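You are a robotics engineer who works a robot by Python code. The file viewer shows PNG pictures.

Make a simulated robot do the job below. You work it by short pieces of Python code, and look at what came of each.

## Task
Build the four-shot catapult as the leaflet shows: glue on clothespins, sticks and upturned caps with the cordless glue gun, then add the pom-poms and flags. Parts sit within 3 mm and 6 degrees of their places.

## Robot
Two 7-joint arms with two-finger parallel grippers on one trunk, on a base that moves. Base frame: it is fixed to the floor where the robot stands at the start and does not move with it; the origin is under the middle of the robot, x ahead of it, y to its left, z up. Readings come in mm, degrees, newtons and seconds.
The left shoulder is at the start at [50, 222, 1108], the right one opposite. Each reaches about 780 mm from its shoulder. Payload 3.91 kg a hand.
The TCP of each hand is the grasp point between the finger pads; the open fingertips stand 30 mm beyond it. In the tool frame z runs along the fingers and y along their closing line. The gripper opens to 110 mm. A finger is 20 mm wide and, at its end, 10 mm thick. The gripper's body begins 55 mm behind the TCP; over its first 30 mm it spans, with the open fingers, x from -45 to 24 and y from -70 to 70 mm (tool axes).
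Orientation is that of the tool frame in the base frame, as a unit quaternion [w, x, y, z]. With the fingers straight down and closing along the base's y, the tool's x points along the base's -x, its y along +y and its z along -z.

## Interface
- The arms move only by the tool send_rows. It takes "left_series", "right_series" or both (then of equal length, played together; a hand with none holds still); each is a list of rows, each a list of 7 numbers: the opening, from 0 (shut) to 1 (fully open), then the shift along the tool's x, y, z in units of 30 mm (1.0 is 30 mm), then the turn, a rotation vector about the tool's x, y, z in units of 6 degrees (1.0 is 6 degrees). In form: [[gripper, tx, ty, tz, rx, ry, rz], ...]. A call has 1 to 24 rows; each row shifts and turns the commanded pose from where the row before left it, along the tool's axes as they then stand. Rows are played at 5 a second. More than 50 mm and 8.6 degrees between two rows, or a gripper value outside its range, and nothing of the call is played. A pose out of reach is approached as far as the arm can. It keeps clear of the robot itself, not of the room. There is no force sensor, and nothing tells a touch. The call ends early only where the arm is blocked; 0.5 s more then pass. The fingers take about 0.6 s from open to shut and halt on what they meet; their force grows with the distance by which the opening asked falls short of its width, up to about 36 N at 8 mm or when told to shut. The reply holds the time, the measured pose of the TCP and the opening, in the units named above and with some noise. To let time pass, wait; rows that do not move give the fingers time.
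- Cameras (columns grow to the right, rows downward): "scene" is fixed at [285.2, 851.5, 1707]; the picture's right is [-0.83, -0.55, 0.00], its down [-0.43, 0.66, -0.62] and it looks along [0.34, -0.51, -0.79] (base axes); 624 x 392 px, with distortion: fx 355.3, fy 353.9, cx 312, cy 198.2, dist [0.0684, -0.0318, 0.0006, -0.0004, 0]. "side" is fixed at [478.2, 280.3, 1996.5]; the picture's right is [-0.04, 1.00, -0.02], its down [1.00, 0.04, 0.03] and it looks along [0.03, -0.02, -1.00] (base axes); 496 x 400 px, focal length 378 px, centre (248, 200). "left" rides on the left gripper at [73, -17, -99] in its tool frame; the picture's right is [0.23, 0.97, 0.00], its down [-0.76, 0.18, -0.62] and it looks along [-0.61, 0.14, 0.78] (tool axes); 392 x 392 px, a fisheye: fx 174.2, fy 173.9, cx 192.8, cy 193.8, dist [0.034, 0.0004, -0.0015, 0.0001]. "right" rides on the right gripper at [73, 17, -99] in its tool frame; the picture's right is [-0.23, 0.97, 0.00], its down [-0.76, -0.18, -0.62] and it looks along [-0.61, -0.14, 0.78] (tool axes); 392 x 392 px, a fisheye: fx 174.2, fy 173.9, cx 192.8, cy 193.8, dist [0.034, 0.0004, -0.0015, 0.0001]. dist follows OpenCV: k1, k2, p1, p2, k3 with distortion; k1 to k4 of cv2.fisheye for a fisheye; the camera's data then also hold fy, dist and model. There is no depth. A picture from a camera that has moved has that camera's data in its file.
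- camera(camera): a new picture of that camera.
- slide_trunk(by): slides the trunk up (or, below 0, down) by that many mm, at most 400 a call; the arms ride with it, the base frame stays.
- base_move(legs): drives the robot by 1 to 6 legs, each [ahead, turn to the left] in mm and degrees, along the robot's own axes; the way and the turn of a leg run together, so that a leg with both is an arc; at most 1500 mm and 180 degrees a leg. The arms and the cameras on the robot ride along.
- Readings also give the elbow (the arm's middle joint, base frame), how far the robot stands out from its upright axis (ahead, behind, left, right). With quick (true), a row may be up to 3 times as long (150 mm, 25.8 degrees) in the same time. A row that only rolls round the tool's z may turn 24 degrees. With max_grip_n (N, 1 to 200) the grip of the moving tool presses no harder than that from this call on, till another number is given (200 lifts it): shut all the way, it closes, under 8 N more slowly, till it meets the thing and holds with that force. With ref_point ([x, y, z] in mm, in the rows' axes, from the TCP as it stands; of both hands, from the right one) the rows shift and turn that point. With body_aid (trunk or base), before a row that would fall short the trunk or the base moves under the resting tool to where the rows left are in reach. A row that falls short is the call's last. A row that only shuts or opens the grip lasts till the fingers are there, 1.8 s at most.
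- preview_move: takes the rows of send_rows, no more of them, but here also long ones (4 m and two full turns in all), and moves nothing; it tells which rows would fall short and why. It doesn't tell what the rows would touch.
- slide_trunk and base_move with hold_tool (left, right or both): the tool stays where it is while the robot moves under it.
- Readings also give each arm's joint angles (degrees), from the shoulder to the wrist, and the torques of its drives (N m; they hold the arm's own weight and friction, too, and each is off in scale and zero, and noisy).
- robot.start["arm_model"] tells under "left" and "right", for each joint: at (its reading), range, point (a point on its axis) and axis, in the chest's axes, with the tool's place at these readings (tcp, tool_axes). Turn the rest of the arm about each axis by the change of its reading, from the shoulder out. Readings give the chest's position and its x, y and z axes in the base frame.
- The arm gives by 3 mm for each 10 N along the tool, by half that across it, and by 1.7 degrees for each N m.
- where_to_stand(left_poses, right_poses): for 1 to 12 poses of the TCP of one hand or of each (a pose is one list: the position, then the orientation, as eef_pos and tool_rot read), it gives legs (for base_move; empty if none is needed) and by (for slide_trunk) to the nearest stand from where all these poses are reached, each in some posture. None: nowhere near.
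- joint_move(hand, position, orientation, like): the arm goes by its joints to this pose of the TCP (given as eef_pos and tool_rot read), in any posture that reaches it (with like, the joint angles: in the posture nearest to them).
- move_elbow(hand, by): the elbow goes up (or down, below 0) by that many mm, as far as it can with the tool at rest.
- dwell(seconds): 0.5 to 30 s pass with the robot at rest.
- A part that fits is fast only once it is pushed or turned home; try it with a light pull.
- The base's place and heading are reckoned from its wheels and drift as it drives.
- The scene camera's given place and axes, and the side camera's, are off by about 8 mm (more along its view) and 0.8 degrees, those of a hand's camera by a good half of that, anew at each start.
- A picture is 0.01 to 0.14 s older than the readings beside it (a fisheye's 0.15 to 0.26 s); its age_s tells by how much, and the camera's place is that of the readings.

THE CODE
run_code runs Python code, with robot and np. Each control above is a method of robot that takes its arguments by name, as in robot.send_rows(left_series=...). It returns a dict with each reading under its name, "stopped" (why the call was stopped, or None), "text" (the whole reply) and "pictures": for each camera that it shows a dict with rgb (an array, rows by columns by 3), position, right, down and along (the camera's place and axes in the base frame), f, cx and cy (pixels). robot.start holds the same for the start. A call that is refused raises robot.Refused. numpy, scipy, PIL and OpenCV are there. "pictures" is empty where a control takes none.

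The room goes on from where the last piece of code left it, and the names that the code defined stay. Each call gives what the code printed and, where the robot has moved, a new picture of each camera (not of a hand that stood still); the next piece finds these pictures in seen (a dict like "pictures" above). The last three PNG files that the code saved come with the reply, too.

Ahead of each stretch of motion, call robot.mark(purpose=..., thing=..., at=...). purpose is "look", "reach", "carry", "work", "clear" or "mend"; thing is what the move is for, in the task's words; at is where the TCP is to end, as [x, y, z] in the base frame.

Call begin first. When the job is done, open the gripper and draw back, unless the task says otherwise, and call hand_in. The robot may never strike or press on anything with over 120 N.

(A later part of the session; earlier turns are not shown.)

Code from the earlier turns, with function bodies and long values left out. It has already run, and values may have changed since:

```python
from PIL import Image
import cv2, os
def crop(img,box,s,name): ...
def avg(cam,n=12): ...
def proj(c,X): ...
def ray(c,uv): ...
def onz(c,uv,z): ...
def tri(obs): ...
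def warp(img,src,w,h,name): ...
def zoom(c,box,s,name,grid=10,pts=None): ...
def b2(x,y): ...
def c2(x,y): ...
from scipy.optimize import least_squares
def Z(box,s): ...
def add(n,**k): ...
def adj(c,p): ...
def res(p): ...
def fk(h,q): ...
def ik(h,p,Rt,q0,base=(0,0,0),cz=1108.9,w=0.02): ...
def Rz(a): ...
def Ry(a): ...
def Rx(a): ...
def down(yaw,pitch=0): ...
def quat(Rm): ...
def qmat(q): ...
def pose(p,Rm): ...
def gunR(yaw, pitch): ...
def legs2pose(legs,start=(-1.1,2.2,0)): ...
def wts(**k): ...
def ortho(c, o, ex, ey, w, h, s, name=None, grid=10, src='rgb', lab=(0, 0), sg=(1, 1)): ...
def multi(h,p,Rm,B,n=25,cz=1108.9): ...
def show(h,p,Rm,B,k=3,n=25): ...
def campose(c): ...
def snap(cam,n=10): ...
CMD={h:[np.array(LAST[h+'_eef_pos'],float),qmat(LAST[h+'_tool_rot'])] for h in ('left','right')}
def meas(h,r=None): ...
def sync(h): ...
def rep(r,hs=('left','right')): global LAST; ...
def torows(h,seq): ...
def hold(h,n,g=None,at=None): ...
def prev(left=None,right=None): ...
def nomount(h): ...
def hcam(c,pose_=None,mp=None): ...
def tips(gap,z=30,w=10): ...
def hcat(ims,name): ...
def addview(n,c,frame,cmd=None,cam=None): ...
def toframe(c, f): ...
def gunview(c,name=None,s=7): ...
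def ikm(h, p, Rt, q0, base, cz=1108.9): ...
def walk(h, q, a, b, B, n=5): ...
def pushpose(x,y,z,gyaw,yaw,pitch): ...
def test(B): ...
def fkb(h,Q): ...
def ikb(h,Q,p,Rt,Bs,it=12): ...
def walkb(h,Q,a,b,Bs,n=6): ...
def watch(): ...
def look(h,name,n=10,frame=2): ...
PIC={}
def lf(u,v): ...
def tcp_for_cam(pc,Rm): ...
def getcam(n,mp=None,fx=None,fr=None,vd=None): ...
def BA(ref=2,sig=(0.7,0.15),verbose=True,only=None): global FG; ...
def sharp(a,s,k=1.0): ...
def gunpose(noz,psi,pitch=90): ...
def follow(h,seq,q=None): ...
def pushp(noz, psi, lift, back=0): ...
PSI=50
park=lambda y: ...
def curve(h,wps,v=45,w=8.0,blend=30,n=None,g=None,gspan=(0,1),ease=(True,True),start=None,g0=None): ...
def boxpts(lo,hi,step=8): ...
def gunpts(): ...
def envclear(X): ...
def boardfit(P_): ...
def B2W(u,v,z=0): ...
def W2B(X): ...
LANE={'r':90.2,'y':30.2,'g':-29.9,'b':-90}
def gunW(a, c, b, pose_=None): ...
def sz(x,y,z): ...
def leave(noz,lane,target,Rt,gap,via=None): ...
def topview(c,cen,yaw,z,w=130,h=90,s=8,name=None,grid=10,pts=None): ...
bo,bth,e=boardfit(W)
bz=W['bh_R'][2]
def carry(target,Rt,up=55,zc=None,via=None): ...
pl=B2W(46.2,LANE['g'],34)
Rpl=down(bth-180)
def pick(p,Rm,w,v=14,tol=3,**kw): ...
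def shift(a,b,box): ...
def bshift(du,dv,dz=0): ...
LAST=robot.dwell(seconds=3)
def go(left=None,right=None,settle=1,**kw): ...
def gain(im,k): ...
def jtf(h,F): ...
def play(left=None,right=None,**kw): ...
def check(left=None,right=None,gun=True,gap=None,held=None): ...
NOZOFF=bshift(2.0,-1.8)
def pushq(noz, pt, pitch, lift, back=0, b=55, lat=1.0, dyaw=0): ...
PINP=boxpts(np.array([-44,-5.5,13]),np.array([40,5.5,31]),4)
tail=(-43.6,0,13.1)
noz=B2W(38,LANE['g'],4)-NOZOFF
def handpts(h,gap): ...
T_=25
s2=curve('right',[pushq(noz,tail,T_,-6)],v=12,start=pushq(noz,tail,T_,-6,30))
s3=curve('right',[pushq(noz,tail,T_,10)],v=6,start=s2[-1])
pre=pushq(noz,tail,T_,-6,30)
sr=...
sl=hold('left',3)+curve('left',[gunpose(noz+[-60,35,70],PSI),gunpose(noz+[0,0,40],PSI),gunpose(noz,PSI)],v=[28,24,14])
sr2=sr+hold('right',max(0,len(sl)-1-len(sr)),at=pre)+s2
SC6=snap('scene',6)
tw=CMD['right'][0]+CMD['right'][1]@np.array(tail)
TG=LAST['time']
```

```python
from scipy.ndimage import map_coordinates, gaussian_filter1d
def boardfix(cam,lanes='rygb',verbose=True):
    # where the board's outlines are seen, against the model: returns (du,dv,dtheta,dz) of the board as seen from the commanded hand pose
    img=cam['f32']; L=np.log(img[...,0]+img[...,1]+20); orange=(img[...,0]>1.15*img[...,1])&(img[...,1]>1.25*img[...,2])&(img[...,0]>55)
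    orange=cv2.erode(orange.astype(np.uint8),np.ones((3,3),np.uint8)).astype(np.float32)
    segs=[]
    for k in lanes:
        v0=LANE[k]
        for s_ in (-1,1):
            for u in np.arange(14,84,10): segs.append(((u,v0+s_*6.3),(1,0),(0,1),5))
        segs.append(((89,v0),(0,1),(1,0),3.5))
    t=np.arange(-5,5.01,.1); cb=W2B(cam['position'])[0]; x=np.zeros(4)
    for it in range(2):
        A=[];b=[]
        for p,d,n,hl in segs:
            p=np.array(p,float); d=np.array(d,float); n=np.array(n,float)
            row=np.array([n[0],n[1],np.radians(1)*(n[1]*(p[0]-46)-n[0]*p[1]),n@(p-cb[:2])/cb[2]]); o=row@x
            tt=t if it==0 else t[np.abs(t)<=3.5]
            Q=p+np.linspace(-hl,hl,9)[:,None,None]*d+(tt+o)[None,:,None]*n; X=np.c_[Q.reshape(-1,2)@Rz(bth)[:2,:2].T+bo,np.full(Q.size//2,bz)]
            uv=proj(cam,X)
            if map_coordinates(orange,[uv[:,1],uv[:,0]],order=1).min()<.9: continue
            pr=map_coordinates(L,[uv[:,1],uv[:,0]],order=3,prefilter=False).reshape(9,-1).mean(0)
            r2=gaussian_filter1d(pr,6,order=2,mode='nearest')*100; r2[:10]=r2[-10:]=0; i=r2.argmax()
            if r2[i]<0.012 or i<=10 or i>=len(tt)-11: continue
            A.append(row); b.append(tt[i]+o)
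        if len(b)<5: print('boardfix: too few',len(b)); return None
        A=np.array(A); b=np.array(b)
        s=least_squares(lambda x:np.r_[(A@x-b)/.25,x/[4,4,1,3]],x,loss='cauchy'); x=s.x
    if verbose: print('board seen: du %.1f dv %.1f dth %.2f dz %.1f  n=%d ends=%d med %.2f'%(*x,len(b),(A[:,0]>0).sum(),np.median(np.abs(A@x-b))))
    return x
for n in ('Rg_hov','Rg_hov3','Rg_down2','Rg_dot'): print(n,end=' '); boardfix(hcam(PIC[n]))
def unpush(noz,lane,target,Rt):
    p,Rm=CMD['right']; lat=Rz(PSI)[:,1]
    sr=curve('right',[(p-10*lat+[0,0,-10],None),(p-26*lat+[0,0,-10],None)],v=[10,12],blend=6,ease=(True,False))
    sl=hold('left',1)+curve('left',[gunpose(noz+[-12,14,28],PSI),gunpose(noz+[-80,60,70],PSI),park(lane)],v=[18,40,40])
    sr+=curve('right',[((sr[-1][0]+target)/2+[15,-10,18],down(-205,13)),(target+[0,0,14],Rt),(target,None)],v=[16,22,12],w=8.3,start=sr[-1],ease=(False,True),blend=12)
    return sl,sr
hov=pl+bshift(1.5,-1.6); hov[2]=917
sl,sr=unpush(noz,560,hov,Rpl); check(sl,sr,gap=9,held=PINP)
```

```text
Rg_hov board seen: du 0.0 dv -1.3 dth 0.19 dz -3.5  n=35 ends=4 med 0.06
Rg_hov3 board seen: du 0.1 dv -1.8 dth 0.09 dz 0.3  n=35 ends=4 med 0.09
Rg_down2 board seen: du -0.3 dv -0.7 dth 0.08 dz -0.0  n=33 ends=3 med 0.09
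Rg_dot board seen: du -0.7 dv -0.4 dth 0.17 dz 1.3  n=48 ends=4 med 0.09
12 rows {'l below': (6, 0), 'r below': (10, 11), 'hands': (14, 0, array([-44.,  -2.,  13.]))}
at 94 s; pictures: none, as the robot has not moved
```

```python
robot.mark(purpose='carry',thing='green clothespin',at=[float(a) for a in hov-[0,0,8]])
go(left=sl,right=sr)
c=look('right','Rg_hov4',8); x=boardfix(hcam(c),'ryb')
pl2=B2W(46.2+2.0+x[0],LANE['g']-0.2+x[1]); pl2[2]=905.0
go(right=curve('right',[(pl2+[0,0,6],None),(pl2,None)],v=[4,3],blend=2)); print('glue age',LAST['time']-TG)
c1=look('right','Rg_down6',8); boardfix(hcam(c1),'ryb')
robot.mark(purpose='work',thing='green clothespin: press on the glue',at=[float(a) for a in pl2])
play(right=hold('right',24)); play(right=hold('right',16))
c2b=look('right','Rg_down7',8); boardfix(hcam(c2b),'ryb')
hcat([topview(hcam(c),pl,bth,bz,110,140,6),topview(hcam(c2b),pl,bth,bz,110,140,6)],'a.png')
```

```text
t=97.1
 left p=[ 260.8  614.8 1098.4] err=[-1.  -0.3 -0.1] rot=[-0.3 -0.2 -0. ] gap=31.6 q=[ 103   64 -120  120   10   53  -24]
 right p=[498.2 558.3 917.9] err=[-0.9 -0.4  0.9] rot=[ 0.3  0.2 -0.1] gap=9.1 q=[  90   34 -101  100  -92   79  113]
  tq [17.   1.2  6.3  1.2]
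board seen: du -0.8 dv -2.8 dth 0.24 dz -0.1  n=33 ends=3 med 0.04
t=98.5
 right p=[497.1 557.5 908.4] err=[-1.6  0.2  3.4] rot=[ 0.3  0.1 -0.1] gap=9.1 q=[  89   34 -102  100  -93   78  114]
  tq [14.6 -0.1  4.8  0.2]
glue age 4.400000000000006
board seen: du -0.2 dv -2.0 dth 0.23 dz -3.5  n=32 ends=3 med 0.06
t=103.4
 right p=[497.1 557.6 908.3] err=[-1.6  0.3  3.3] rot=[ 0.2 -0.  -0.2] gap=9.1 q=[  89   34 -102  100  -93   78  114]
  tq [14.3  0.6  4.9  0.2]
t=106.7
 right p=[497.1 557.6 908.3] err=[-1.6  0.3  3.3] rot=[ 0.2 -0.  -0.2] gap=9.1 q=[  89   34 -102  100  -93   78  114]
  tq [14.1  0.2  4.8  0.3]
board seen: du -0.2 dv -2.0 dth 0.22 dz -3.4  n=32 ends=3 med 0.06
at 107 s; pictures: scene, right, left, side, a.png
```

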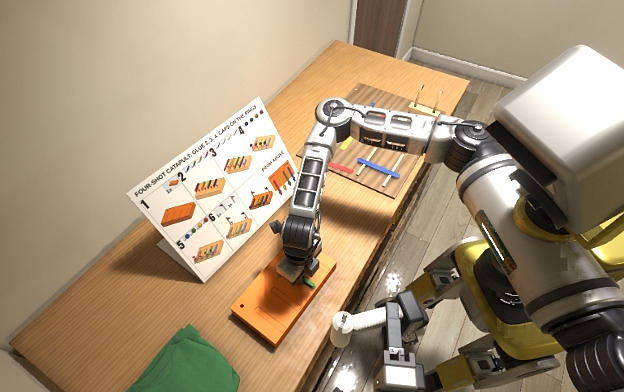

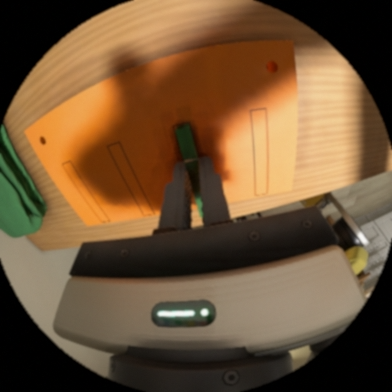

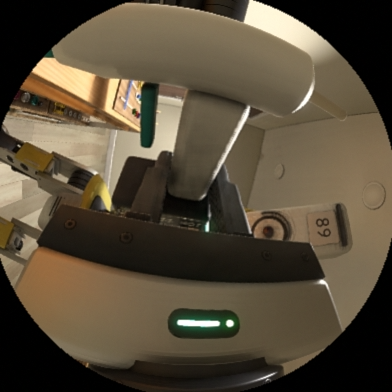

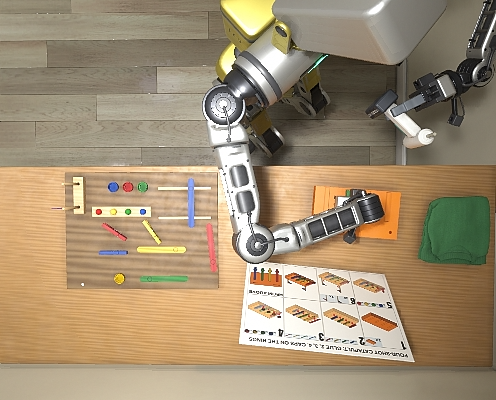

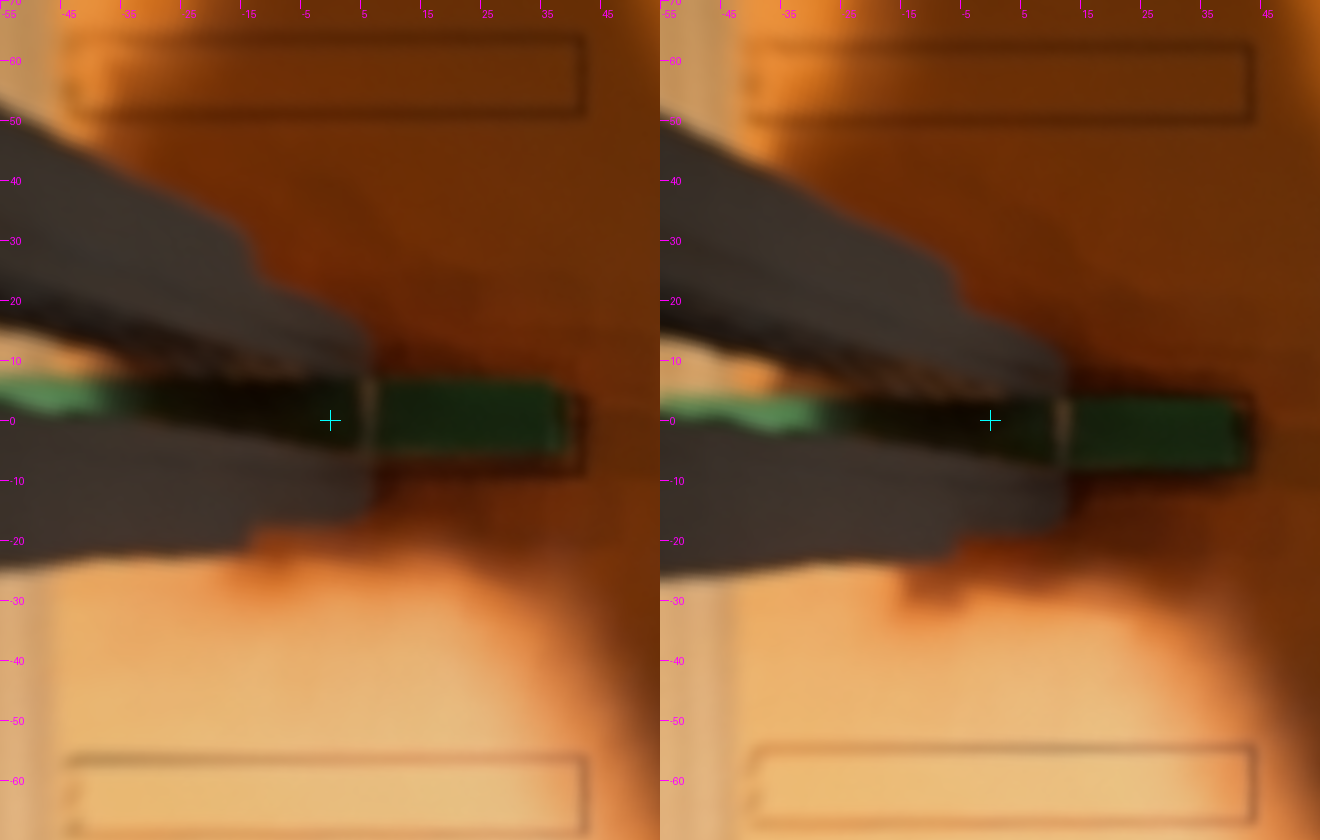

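```python
pl3=pl2.copy(); pl3[2]=911.5
robot.mark(purpose='work',thing='green clothespin: check the bond with a light pull',at=[float(a) for a in pl3])
go(right=curve('right',[(pl3,None)],v=2.5,ease=False),settle=2)
c3=look('right','Rg_pull3',8); boardfix(hcam(c3),'ryb')
hcat([zoom(c2b,(150,40,310,200),4.5,None),zoom(c3,(150,40,310,200),4.5,None)],'a.png')
```

```text
t=107.8
 right p=[498.1 558.1 912.8] err=[-0.6  0.8  1.3] rot=[ 0.2  0.3 -0.2] gap=9.1 q=[  89   35 -101  100  -93   78  114]
  tq [17.4  0.5  6.4  0.6]
board seen: du -0.1 dv -2.1 dth 0.24 dz -0.3  n=32 ends=3 med 0.09
at 108 s; pictures: scene, right, side, a.png
```

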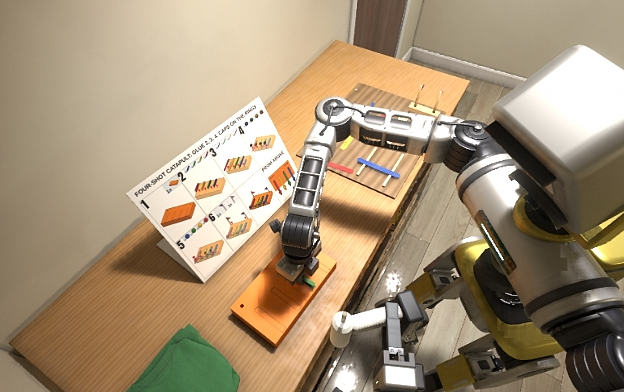

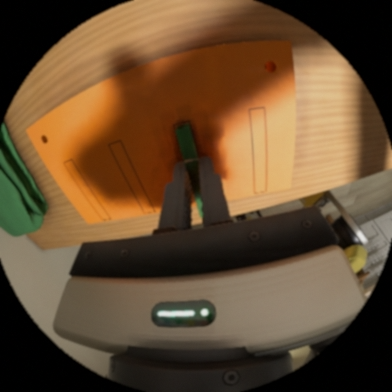

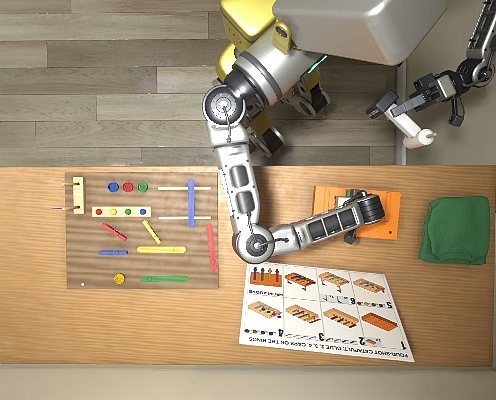

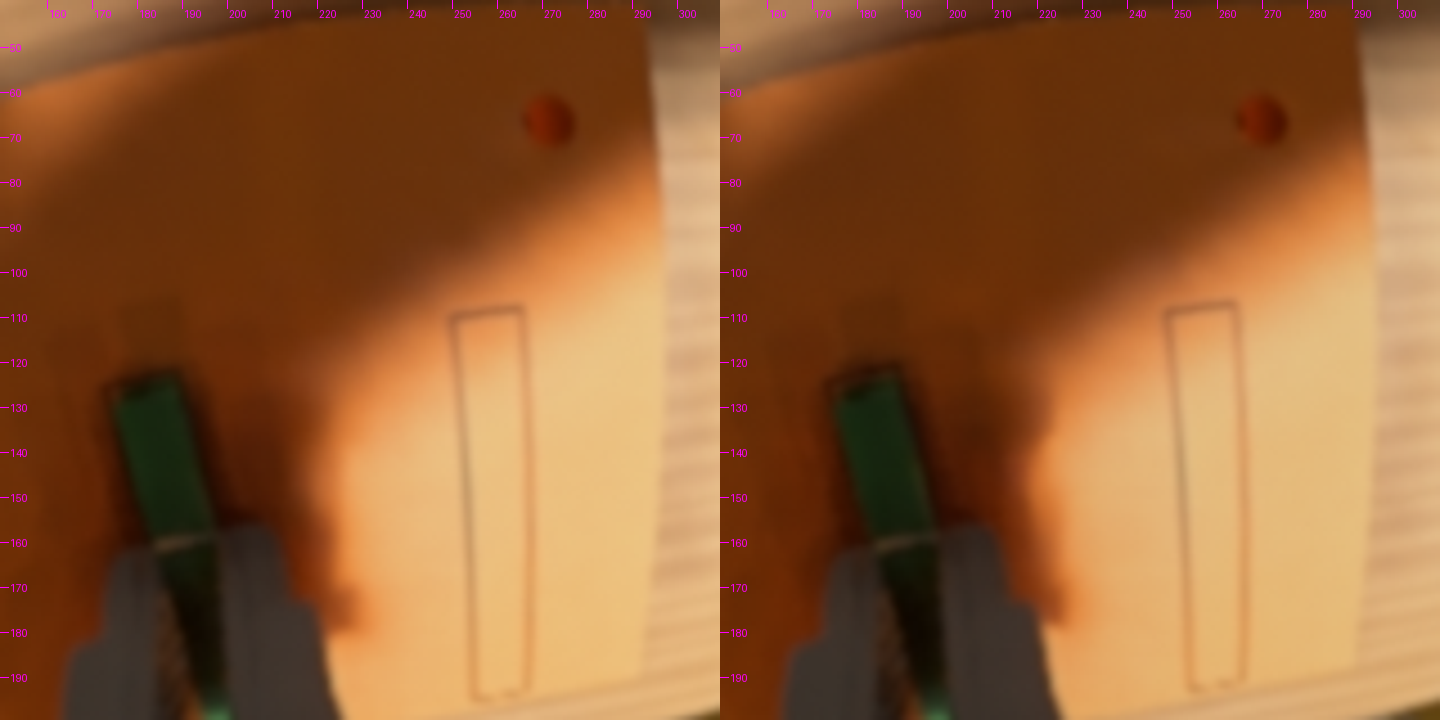

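```python
pl2=pl2+bshift(.6,.7); pl2[2]=904.5
robot.mark(purpose='work',thing='green clothespin: press on the glue',at=[float(a) for a in pl2])
go(right=curve('right',[(pl2,None)],v=3,ease=False),settle=10)
c=look('right','Rg_down8',8); boardfix(hcam(c),'ryb')
robot.mark(purpose='clear',thing='green clothespin',at=[float(a) for a in pl2+[0,0,45]])
p0=pl2+[0,0,3.5]
s=curve('right',[(p0,None)],v=2,ease=False)+hold('right',2,at=(p0,Rpl)); play(right=s)
play(right=hold('right',1,26/110)); TP1=LAST['time']
c=look('right','Rg_rel',8); x=boardfix(hcam(c),'ryb')
_=topview(hcam(c),pl+bshift(x[0],x[1]),bth,bz+x[3]+11,120,50,11,'c.png')
```

```text
t=110.5
 right p=[497.9 556.4 909.2] err=[-1.4 -1.6  4.7] rot=[ 0.1 -0.5 -0.3] gap=9.1 q=[  89   34 -102  100  -94   78  114]
  tq [13.6  0.5  4.4  0.6]
board seen: du -0.3 dv -2.0 dth 0.28 dz -3.5  n=32 ends=3 med 0.08
t=111.4
 right p=[497.4 556.  909.7] err=[-1.9 -2.   1.7] rot=[ 0.2  0.1 -0.2] gap=9.1 q=[  89   34 -102  100  -93   78  114]
  tq [15.8  1.   6.1  0.8]
t=112.0
 right p=[497.5 555.9 909.6] err=[-1.8 -2.1  1.6] rot=[ 0.2  0.1 -0.2] gap=26.2 q=[  89   34 -102  100  -93   78  114]
  tq [17.3  0.3  6.8  1.2]
board seen: du 0.3 dv -1.4 dth 0.23 dz -0.5  n=30 ends=3 med 0.08
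at 112 s; pictures: scene, right, side, c.png
```

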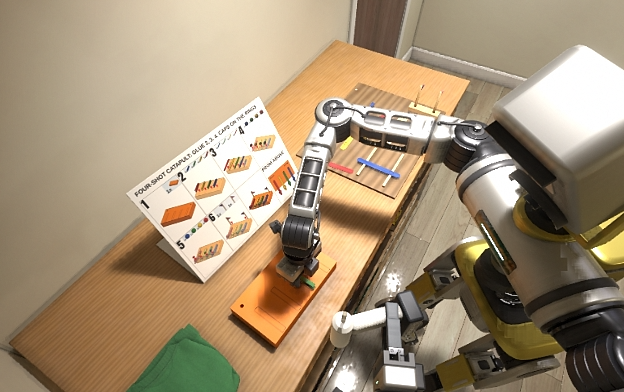

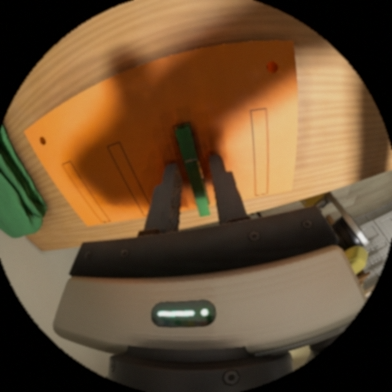

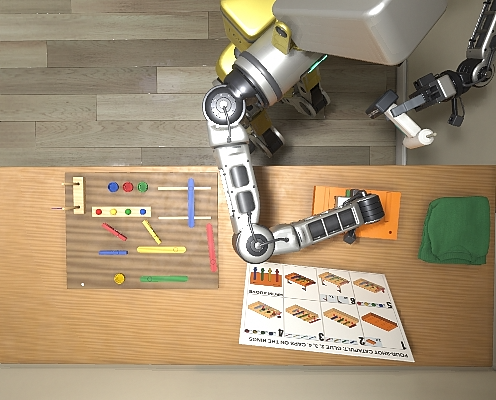

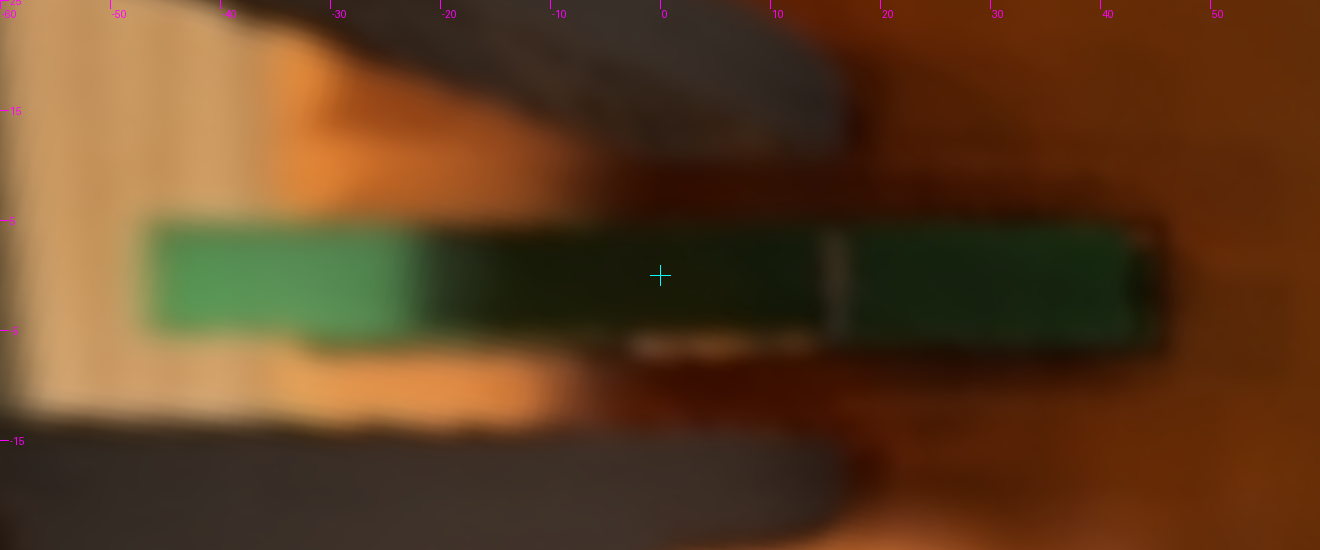

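```python
LAST=robot.dwell(seconds=30)
c0=look('right','Rg_rel2',8); boardfix(hcam(c0),'ryb')
robot.mark(purpose='work',thing='green clothespin: check the bond with a light pull',at=[float(a) for a in CMD['right'][0]+[0,0,2.5]])
play(right=hold('right',2,0))
c1=look('right','Rg_t0',8); boardfix(hcam(c1),'ryb')
go(right=curve('right',[(CMD['right'][0]+[0,0,2.8],None)],v=1.5,ease=False),settle=2)
c3=look('right','Rg_t1',8); boardfix(hcam(c3),'ryb')
hcat([zoom(c1,(150,40,310,200),4.5,None),zoom(c3,(150,40,310,200),4.5,None)],'a.png')
```

```text
board seen: du 0.3 dv -1.7 dth 0.23 dz -0.6  n=31 ends=3 med 0.09
t=142.8
 right p=[497.6 556.2 909.5] err=[-1.7 -1.8  1.5] rot=[ 0.2  0.1 -0.2] gap=9.1 q=[  89   34 -102  100  -93   78  114]
  tq [17.3 -0.2  6.6  1. ]
board seen: du 0.2 dv -1.8 dth 0.28 dz -0.5  n=33 ends=3 med 0.02
t=143.7
 right p=[497.4 557.3 911.5] err=[-1.9 -0.7  0.7] rot=[ 0.2  0.1 -0.2] gap=9.1 q=[  89   34 -101  100  -93   78  114]
  tq [17.4  1.1  6.8  1.3]
board seen: du 0.4 dv -1.8 dth 0.23 dz 0.1  n=32 ends=3 med 0.03
at 144 s; pictures: scene, right, side, a.png
```

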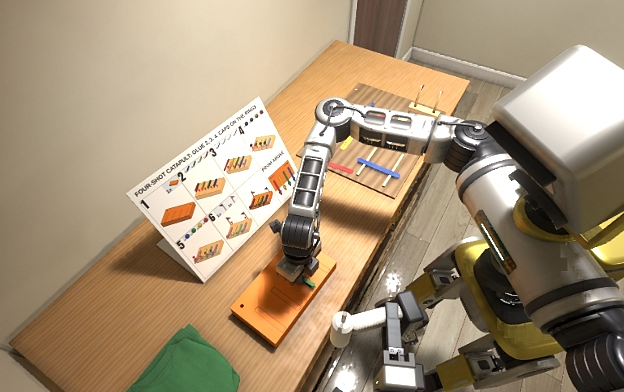

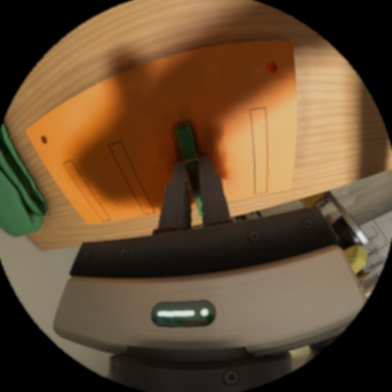

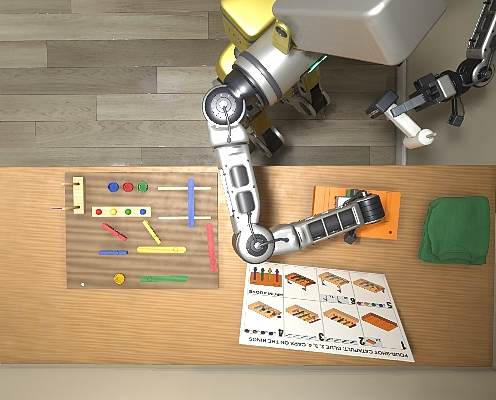

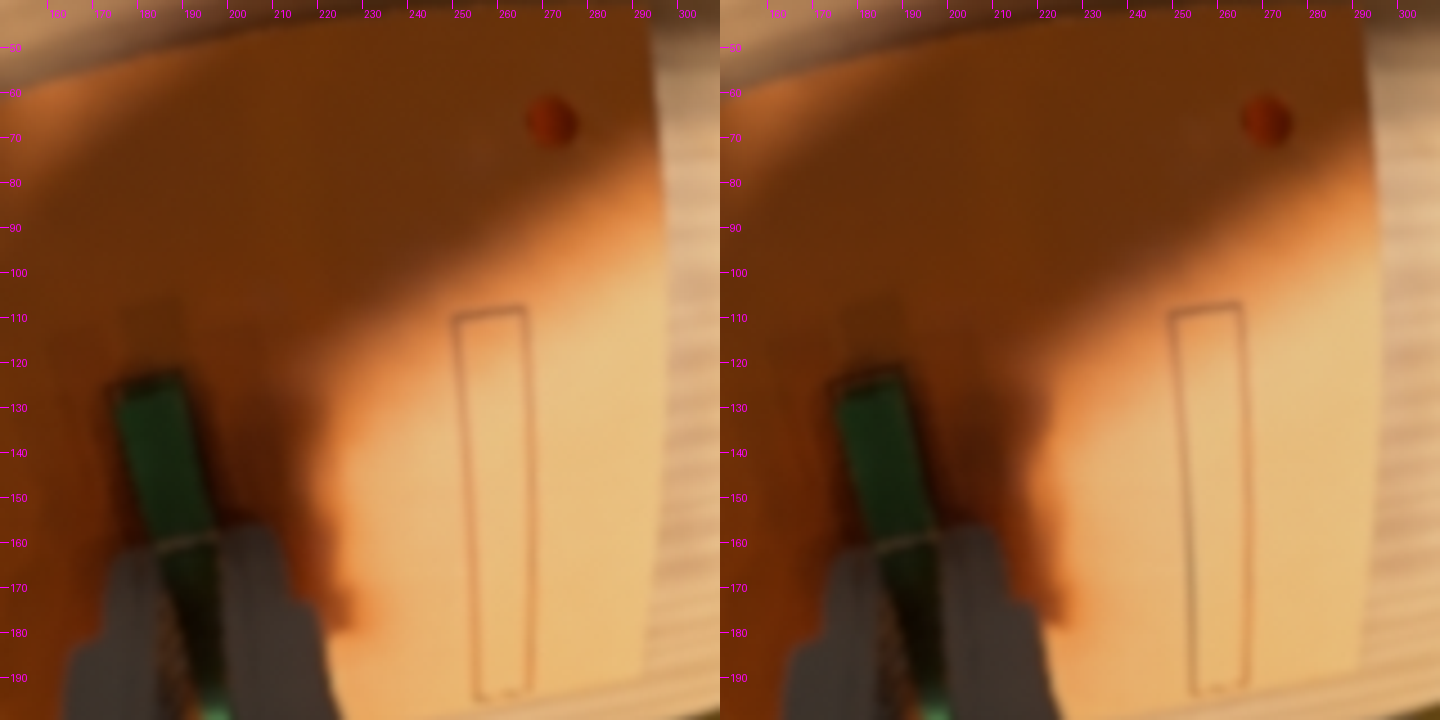

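```python
noz=B2W(72,LANE['g'],1.5)-NOZOFF
pre=pushq(noz,tail,T_,-6,30)
s2=curve('right',[pushq(noz,tail,T_,-6)],v=12,start=pre)
sr=curve('right',[(CMD['right'][0]+[0,0,30],None),(pre[0]+25*-Rz(PSI)[:,1]+[0,0,8],pre[1]),pre],v=[15,25,15],w=8.3,blend=15)
sl=hold('left',3)+curve('left',[gunpose(noz+[-60,35,70],PSI),gunpose(noz+[0,0,40],PSI),gunpose(noz,PSI)],v=[30,24,12])
sr2=sr+hold('right',max(0,len(sl)-1-len(sr)),at=pre)+s2
check(sl,sr2,gap=9,held=PINP)
robot.mark(purpose='mend',thing='more glue for the green clothespin',at=[float(a) for a in s2[-1][0]])
go(left=sl,right=sr2)
look('right','R13',16); SC7=snap('scene',8); now=snap('side',8)
a=now['rgb'][278:291,76:89].astype(float); print(a[5:8,5:8,2].ravel())
hcat([zoom(PIC['R13'],(110,120,210,220),7.2,None),zoom(SC7,(275,250,325,300),14,None)],'a.png')
```

```text
19 rows {'l below': (3, 15), 'r below': (11, 0), 'hands': (10, 18, array([-47.,  26., -60.]))}
t=147.9
 left p=[458.5 507.1 986.7] err=[ 0.3  0.2 -0.9] rot=[-0.3 -0.2 -0. ] gap=31.6 q=[  78   19 -109   88   20   40  -38]
 right p=[519.1 489.9 938.9] err=[-1.7 -0.5  1.1] rot=[-0.1  0.1  0.1] gap=9.1 q=[ 86  60 -97 110 -76  64 130]
  tq [13.1  0.1  6.7  1.5]
[156. 255. 199. 225. 248. 253.  90. 253. 237.]
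at 148 s; pictures: scene, right, left, side, a.png
```

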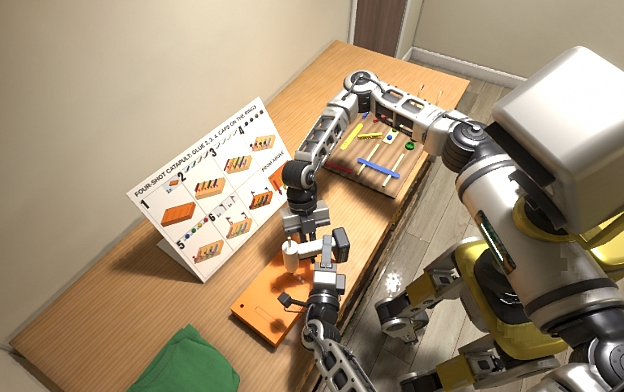

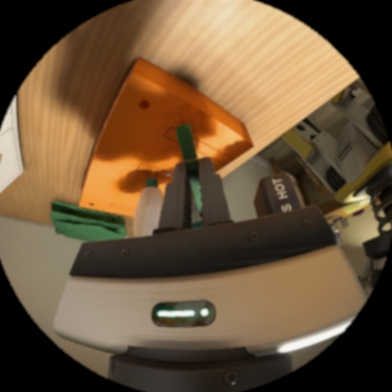

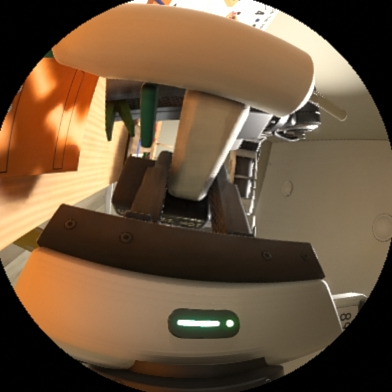

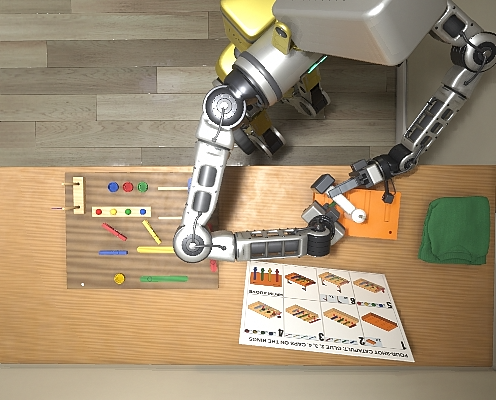

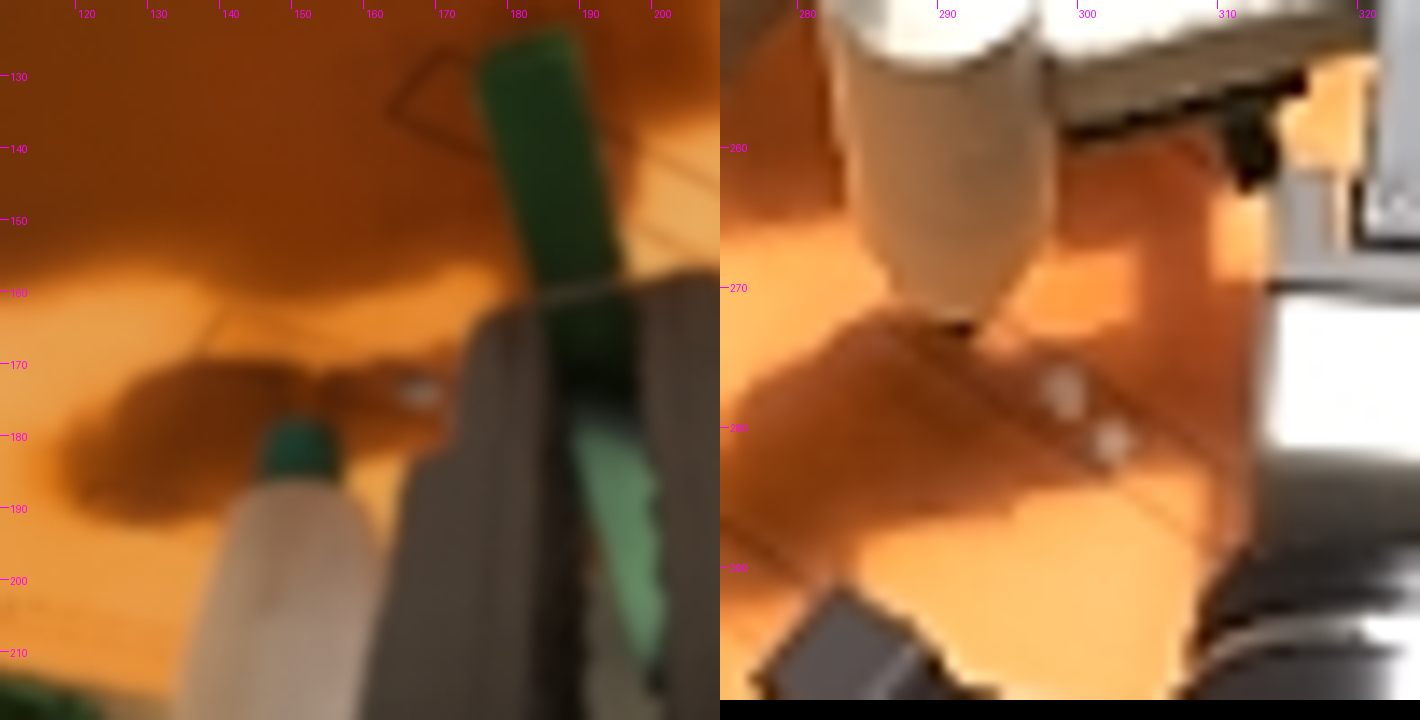

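```python
s3=curve('right',[pushq(noz,tail,T_,11.5)],v=6)
robot.mark(purpose='work',thing='glue gun: bead of glue for the green clothespin',at=[float(a) for a in s3[-1][0]+bshift(-50,0)])
noz2=noz+bshift(-50,0)
sl=hold('left',len(s3)+2)+curve('left',[gunpose(noz2,PSI)],v=5)
sr=s3+hold('right',2,at=s3[-1][:2])+curve('right',[pushq(noz2,tail,T_,11.5)],v=5,start=s3[-1])
go(left=sl,right=sr); TG=LAST['time']
look('right','R14',12); SC8=snap('scene',8); look('left','L17',6)
hcat([zoom(PIC['R14'],(90,110,200,210),7,None),zoom(SC8,(275,250,325,300),14,None)],'a.png')
```

```text
t=151.6
 left p=[406.5 508.8 988.4] err=[-1.7  1.1  0.8] rot=[ 0.1 -0.4  0.1] gap=31.6 q=[  78   27 -110   99   19   36  -41]
 right p=[470.4 489.6 954.3] err=[-0.4 -1.6 -1. ] rot=[-0.4 -0.1  0.1] gap=9.1 q=[ 88  59 -96 120 -80  64 142]
  tq [14.6  1.5  8.5  1.8]
at 152 s; pictures: scene, right, left, side, a.png
```

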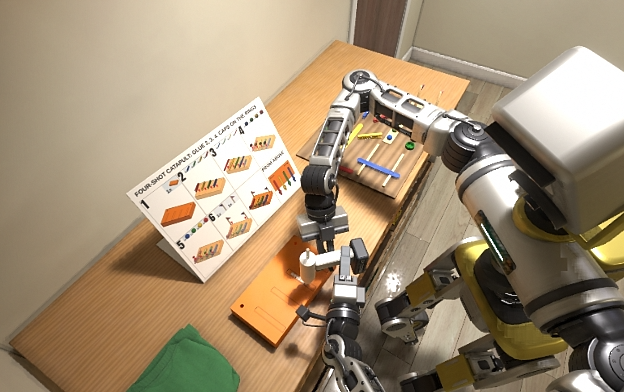

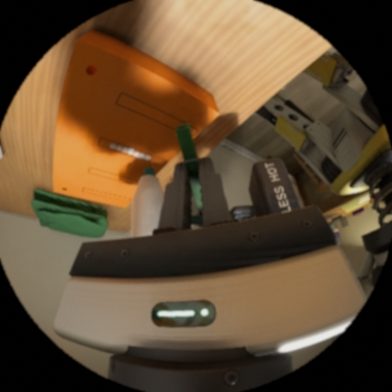

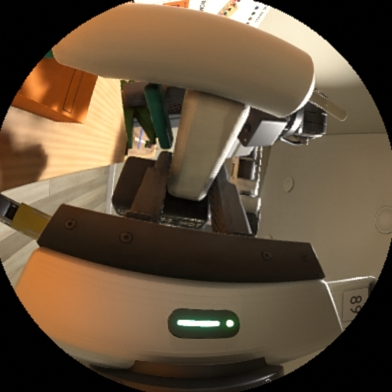

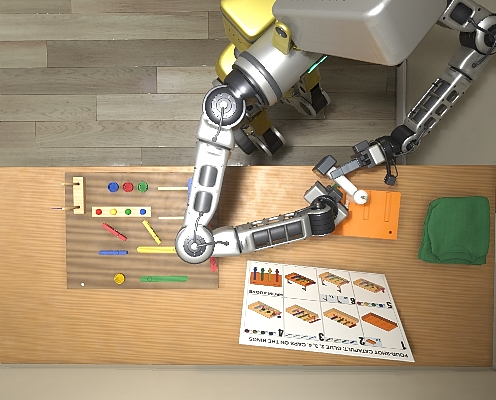

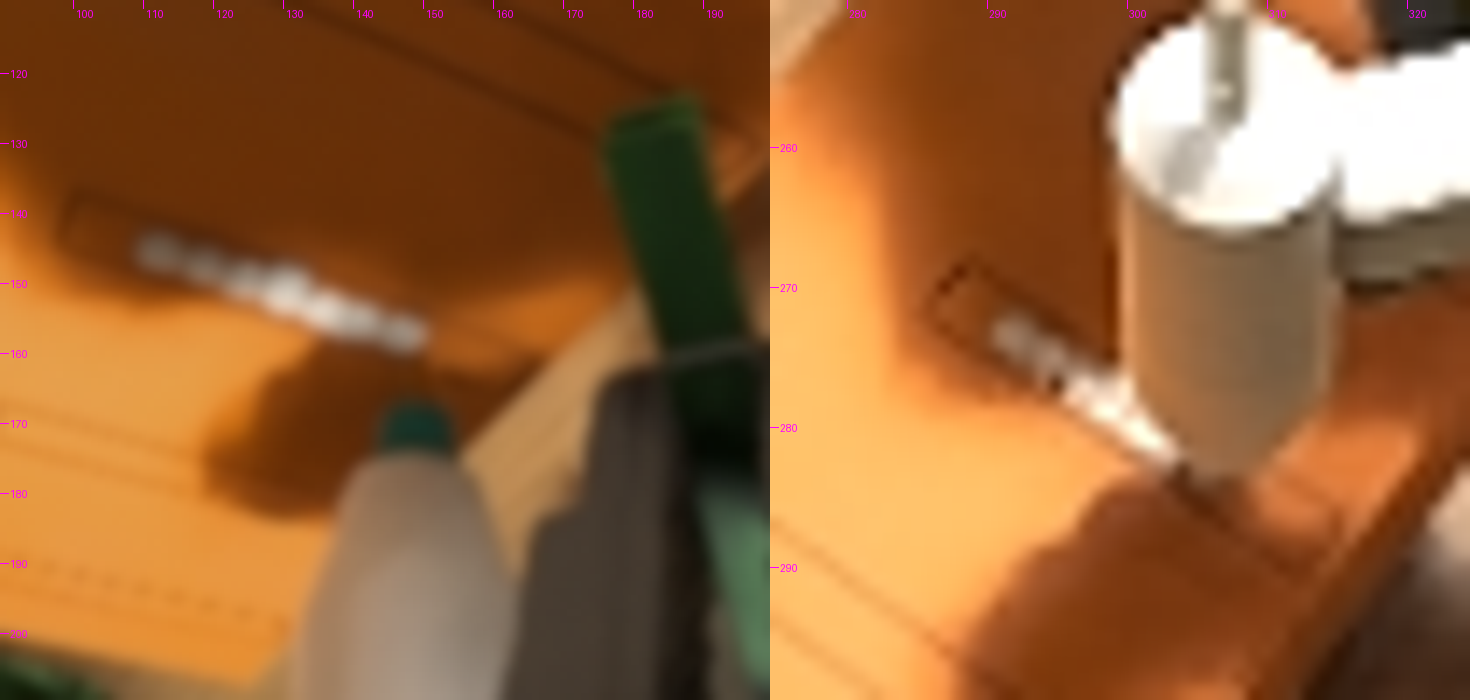

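```python
sl,sr=unpush(noz2,560,hov,Rpl)
sl=hold('left',1)+sl; sr=[sr[0],sr[1]]+sr[2:]
robot.mark(purpose='carry',thing='green clothespin',at=[float(a) for a in hov-[0,0,8]])
go(left=sl,right=sr)
c=look('right','Rg_hov5',8); x=boardfix(hcam(c),'ryb')
pl2=B2W(46.2+1.6+x[0],LANE['g']+0.2+x[1]); pl2[2]=903.5
go(right=curve('right',[(pl2+[0,0,7],None),(pl2,None)],v=[4,3],blend=2)); print('glue age',LAST['time']-TG)
robot.mark(purpose='work',thing='green clothespin: press on the glue',at=[float(a) for a in pl2])
for i in range(6):
    r=robot.dwell(seconds=2); LAST=r; cc=look('right','tmp',4); print(r['time'],r['right_eef_pos'],r['right_joint torques'][:4],end=' '); boardfix(hcam(cc),'ryb')
hcat([topview(hcam(c),pl,bth,bz,110,140,6),topview(hcam(cc),pl,bth,bz,110,140,6)],'a.png')
```

```text
t=154.4
 left p=[ 263.2  614.9 1098.1] err=[ 1.4 -0.2 -0.4] rot=[-0.1 -0.2 -0. ] gap=31.6 q=[ 101   64 -119  119   10   53  -24]
 right p=[498.4 557.1 918. ] err=[-0.7 -1.6  1. ] rot=[ 0.1  0.2 -0.1] gap=9.1 q=[  89   34 -101  101  -93   79  113]
  tq [17.9  1.   6.7  1.2]
board seen: du 0.1 dv -1.5 dth 0.19 dz -2.0  n=33 ends=3 med 0.07
t=155.7
 right p=[498.2 558.6 909.9] err=[-1.  -0.4  6.4] rot=[ 0.1  0.1 -0.1] gap=9.1 q=[  88   34 -101  100  -94   78  113]
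  tq [13.  -0.5  4.   0.2]
glue age 4.099999999999994
157.7 [498.2, 558.7, 909.9] [13.23, -0.3, 4.29, 0.31] board seen: du 0.1 dv -1.7 dth 0.29 dz -4.7  n=32 ends=3 med 0.05
159.7 [498.2, 558.7, 909.9] [13.56, -0.23, 4.43, 0.14] board seen: du 0.1 dv -1.7 dth 0.29 dz -4.7  n=32 ends=3 med 0.05
161.7 [498.2, 558.7, 909.9] [13.42, 0.15, 4.54, 0.24] board seen: du 0.2 dv -1.7 dth 0.27 dz -4.7  n=32 ends=3 med 0.05
163.7 [498.2, 558.7, 909.9] [13.25, 0.16, 4.42, 0.67] board seen: du 0.2 dv -1.7 dth 0.29 dz -4.7  n=32 ends=3 med 0.05
165.7 [498.2, 558.8, 909.9] [13.35, -0.31, 4.18, 0.29] board seen: du 0.2 dv -1.7 dth 0.28 dz -4.7  n=33 ends=3 med 0.05
167.7 [498.2, 558.8, 909.9] [12.96, 0.14, 3.92, 0.12] board seen: du 0.2 dv -1.7 dth 0.27 dz -4.7  n=32 ends=3 med 0.05
at 168 s; pictures: scene, right, left, side, a.png
```

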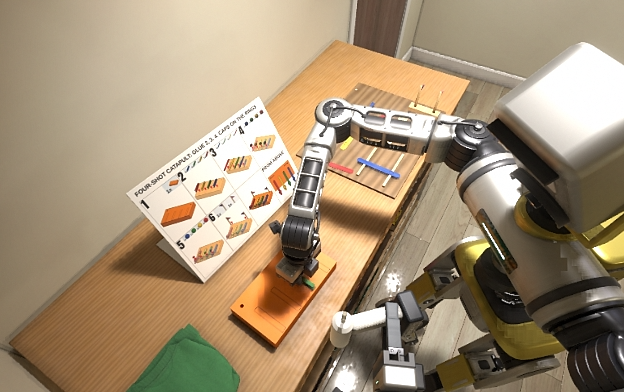

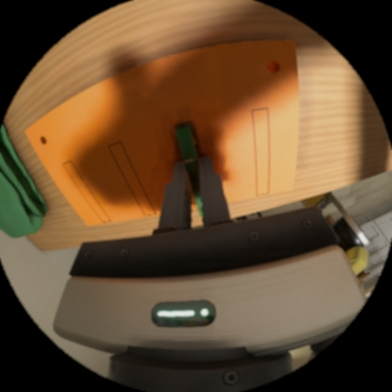

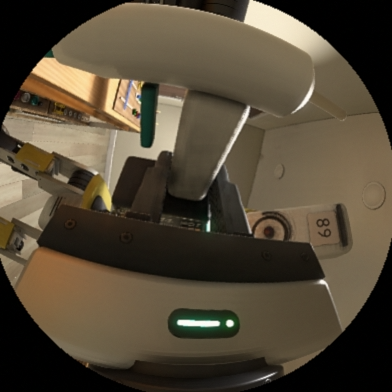

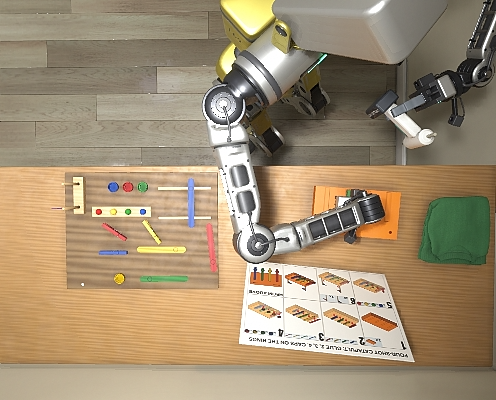

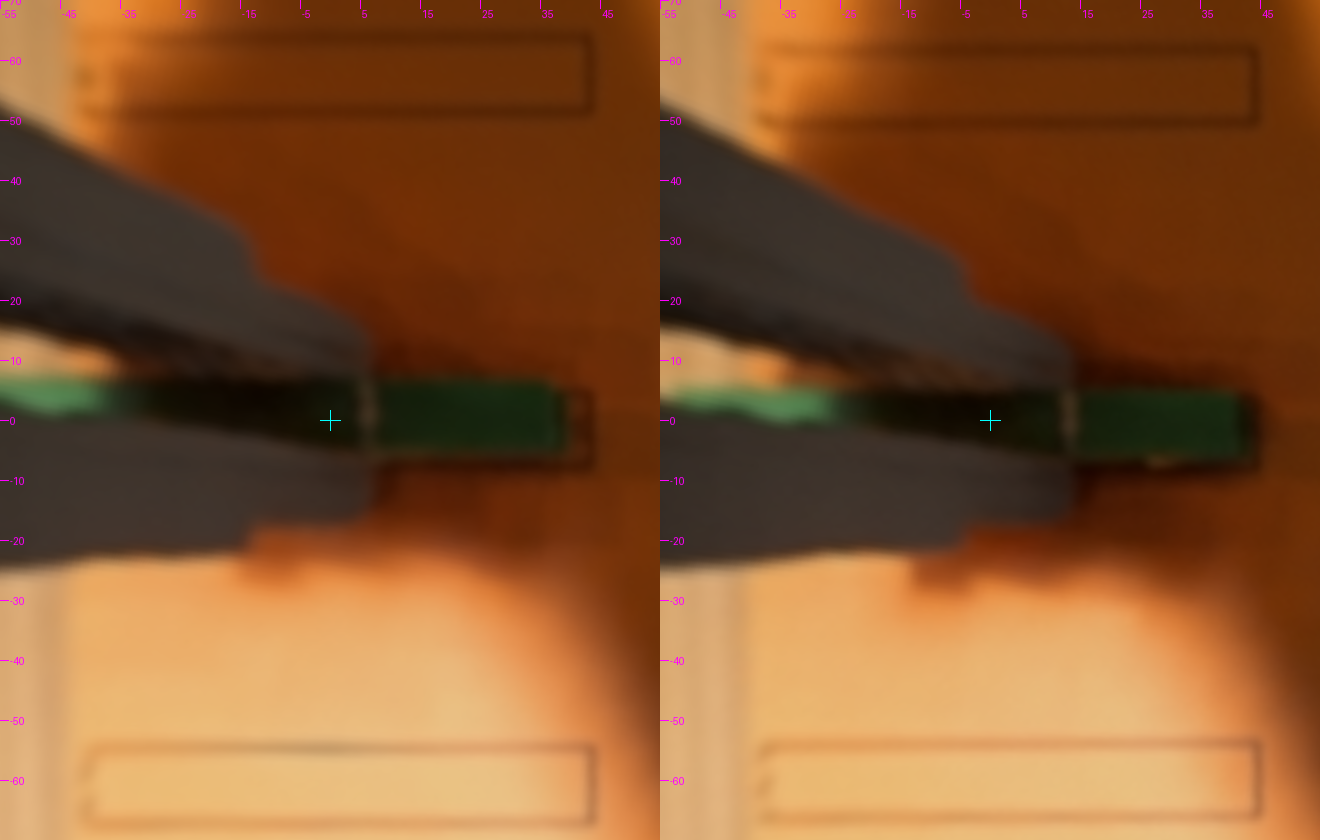

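```python
pl3=pl2.copy(); pl3[2]=910.2
robot.mark(purpose='work',thing='green clothespin: check the bond with a light pull',at=[float(a) for a in pl3])
go(right=curve('right',[(pl3,None)],v=2.3,ease=False),settle=2)
c3=look('right','Rg_pull4',12); boardfix(hcam(c3),'ryb')
hcat([gain(zoom(cc,(160,110,220,180),10,None),2),gain(zoom(c3,(160,110,220,180),10,None),2)],'a.png')
```

```text
t=168.8
 right p=[498.5 557.7 910.8] err=[-0.7 -1.3  0.6] rot=[ 0.   0.3 -0.1] gap=9.1 q=[  88   34 -101  100  -93   78  113]
  tq [20.8 -0.1  8.4  0.3]
board seen: du 0.2 dv -1.8 dth 0.29 dz 1.8  n=33 ends=3 med 0.08
at 169 s; pictures: scene, side, a.png
```

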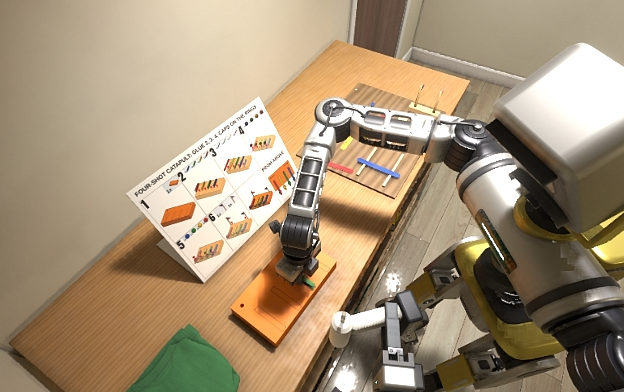

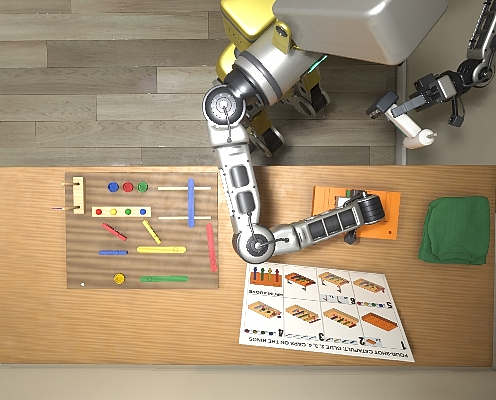

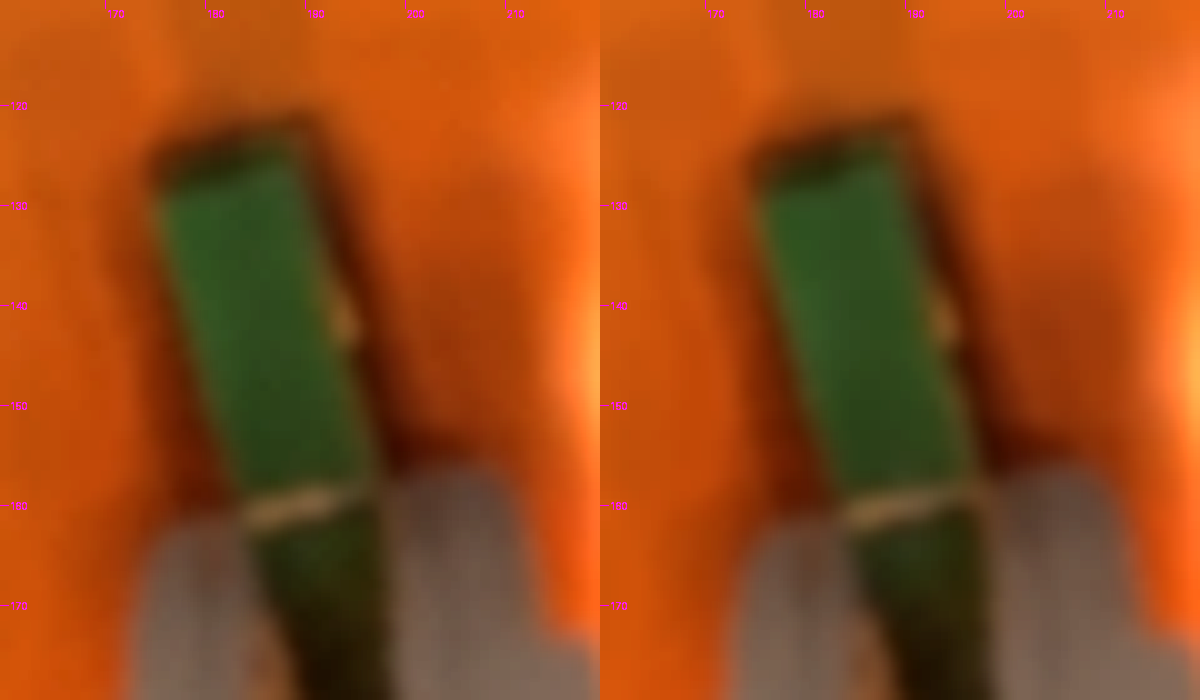

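```python
ims=[]
for n in ('R12','R14'):
    cam=hcam(PIC[n]); x=boardfix(cam,'yb r'.replace(' ',''))
    ims.append(topview(cam,B2W(46.2+x[0],LANE['g']+x[1]),bth,bz+x[3]+.7,100,30,12,grid=5))
def vcat(ims,name):
    o=Image.new('RGB',(max(i.width for i in ims),sum(i.height for i in ims))); y=0
    for i in ims: o.paste(i,(0,y)); y+=i.height
    o.save(name)
vcat(ims,'a.png')
_=topview(hcam(PIC['Rg_pick']),(660,-60),0,849+12,200,240,4.5,'b.png',grid=20)
```

```text
board seen: du -1.3 dv -1.7 dth 0.46 dz 3.5  n=9 ends=1 med 0.04
board seen: du -0.7 dv -1.1 dth -0.15 dz 1.3  n=11 ends=1 med 0.01
at 169 s; pictures: a.png, b.png
```

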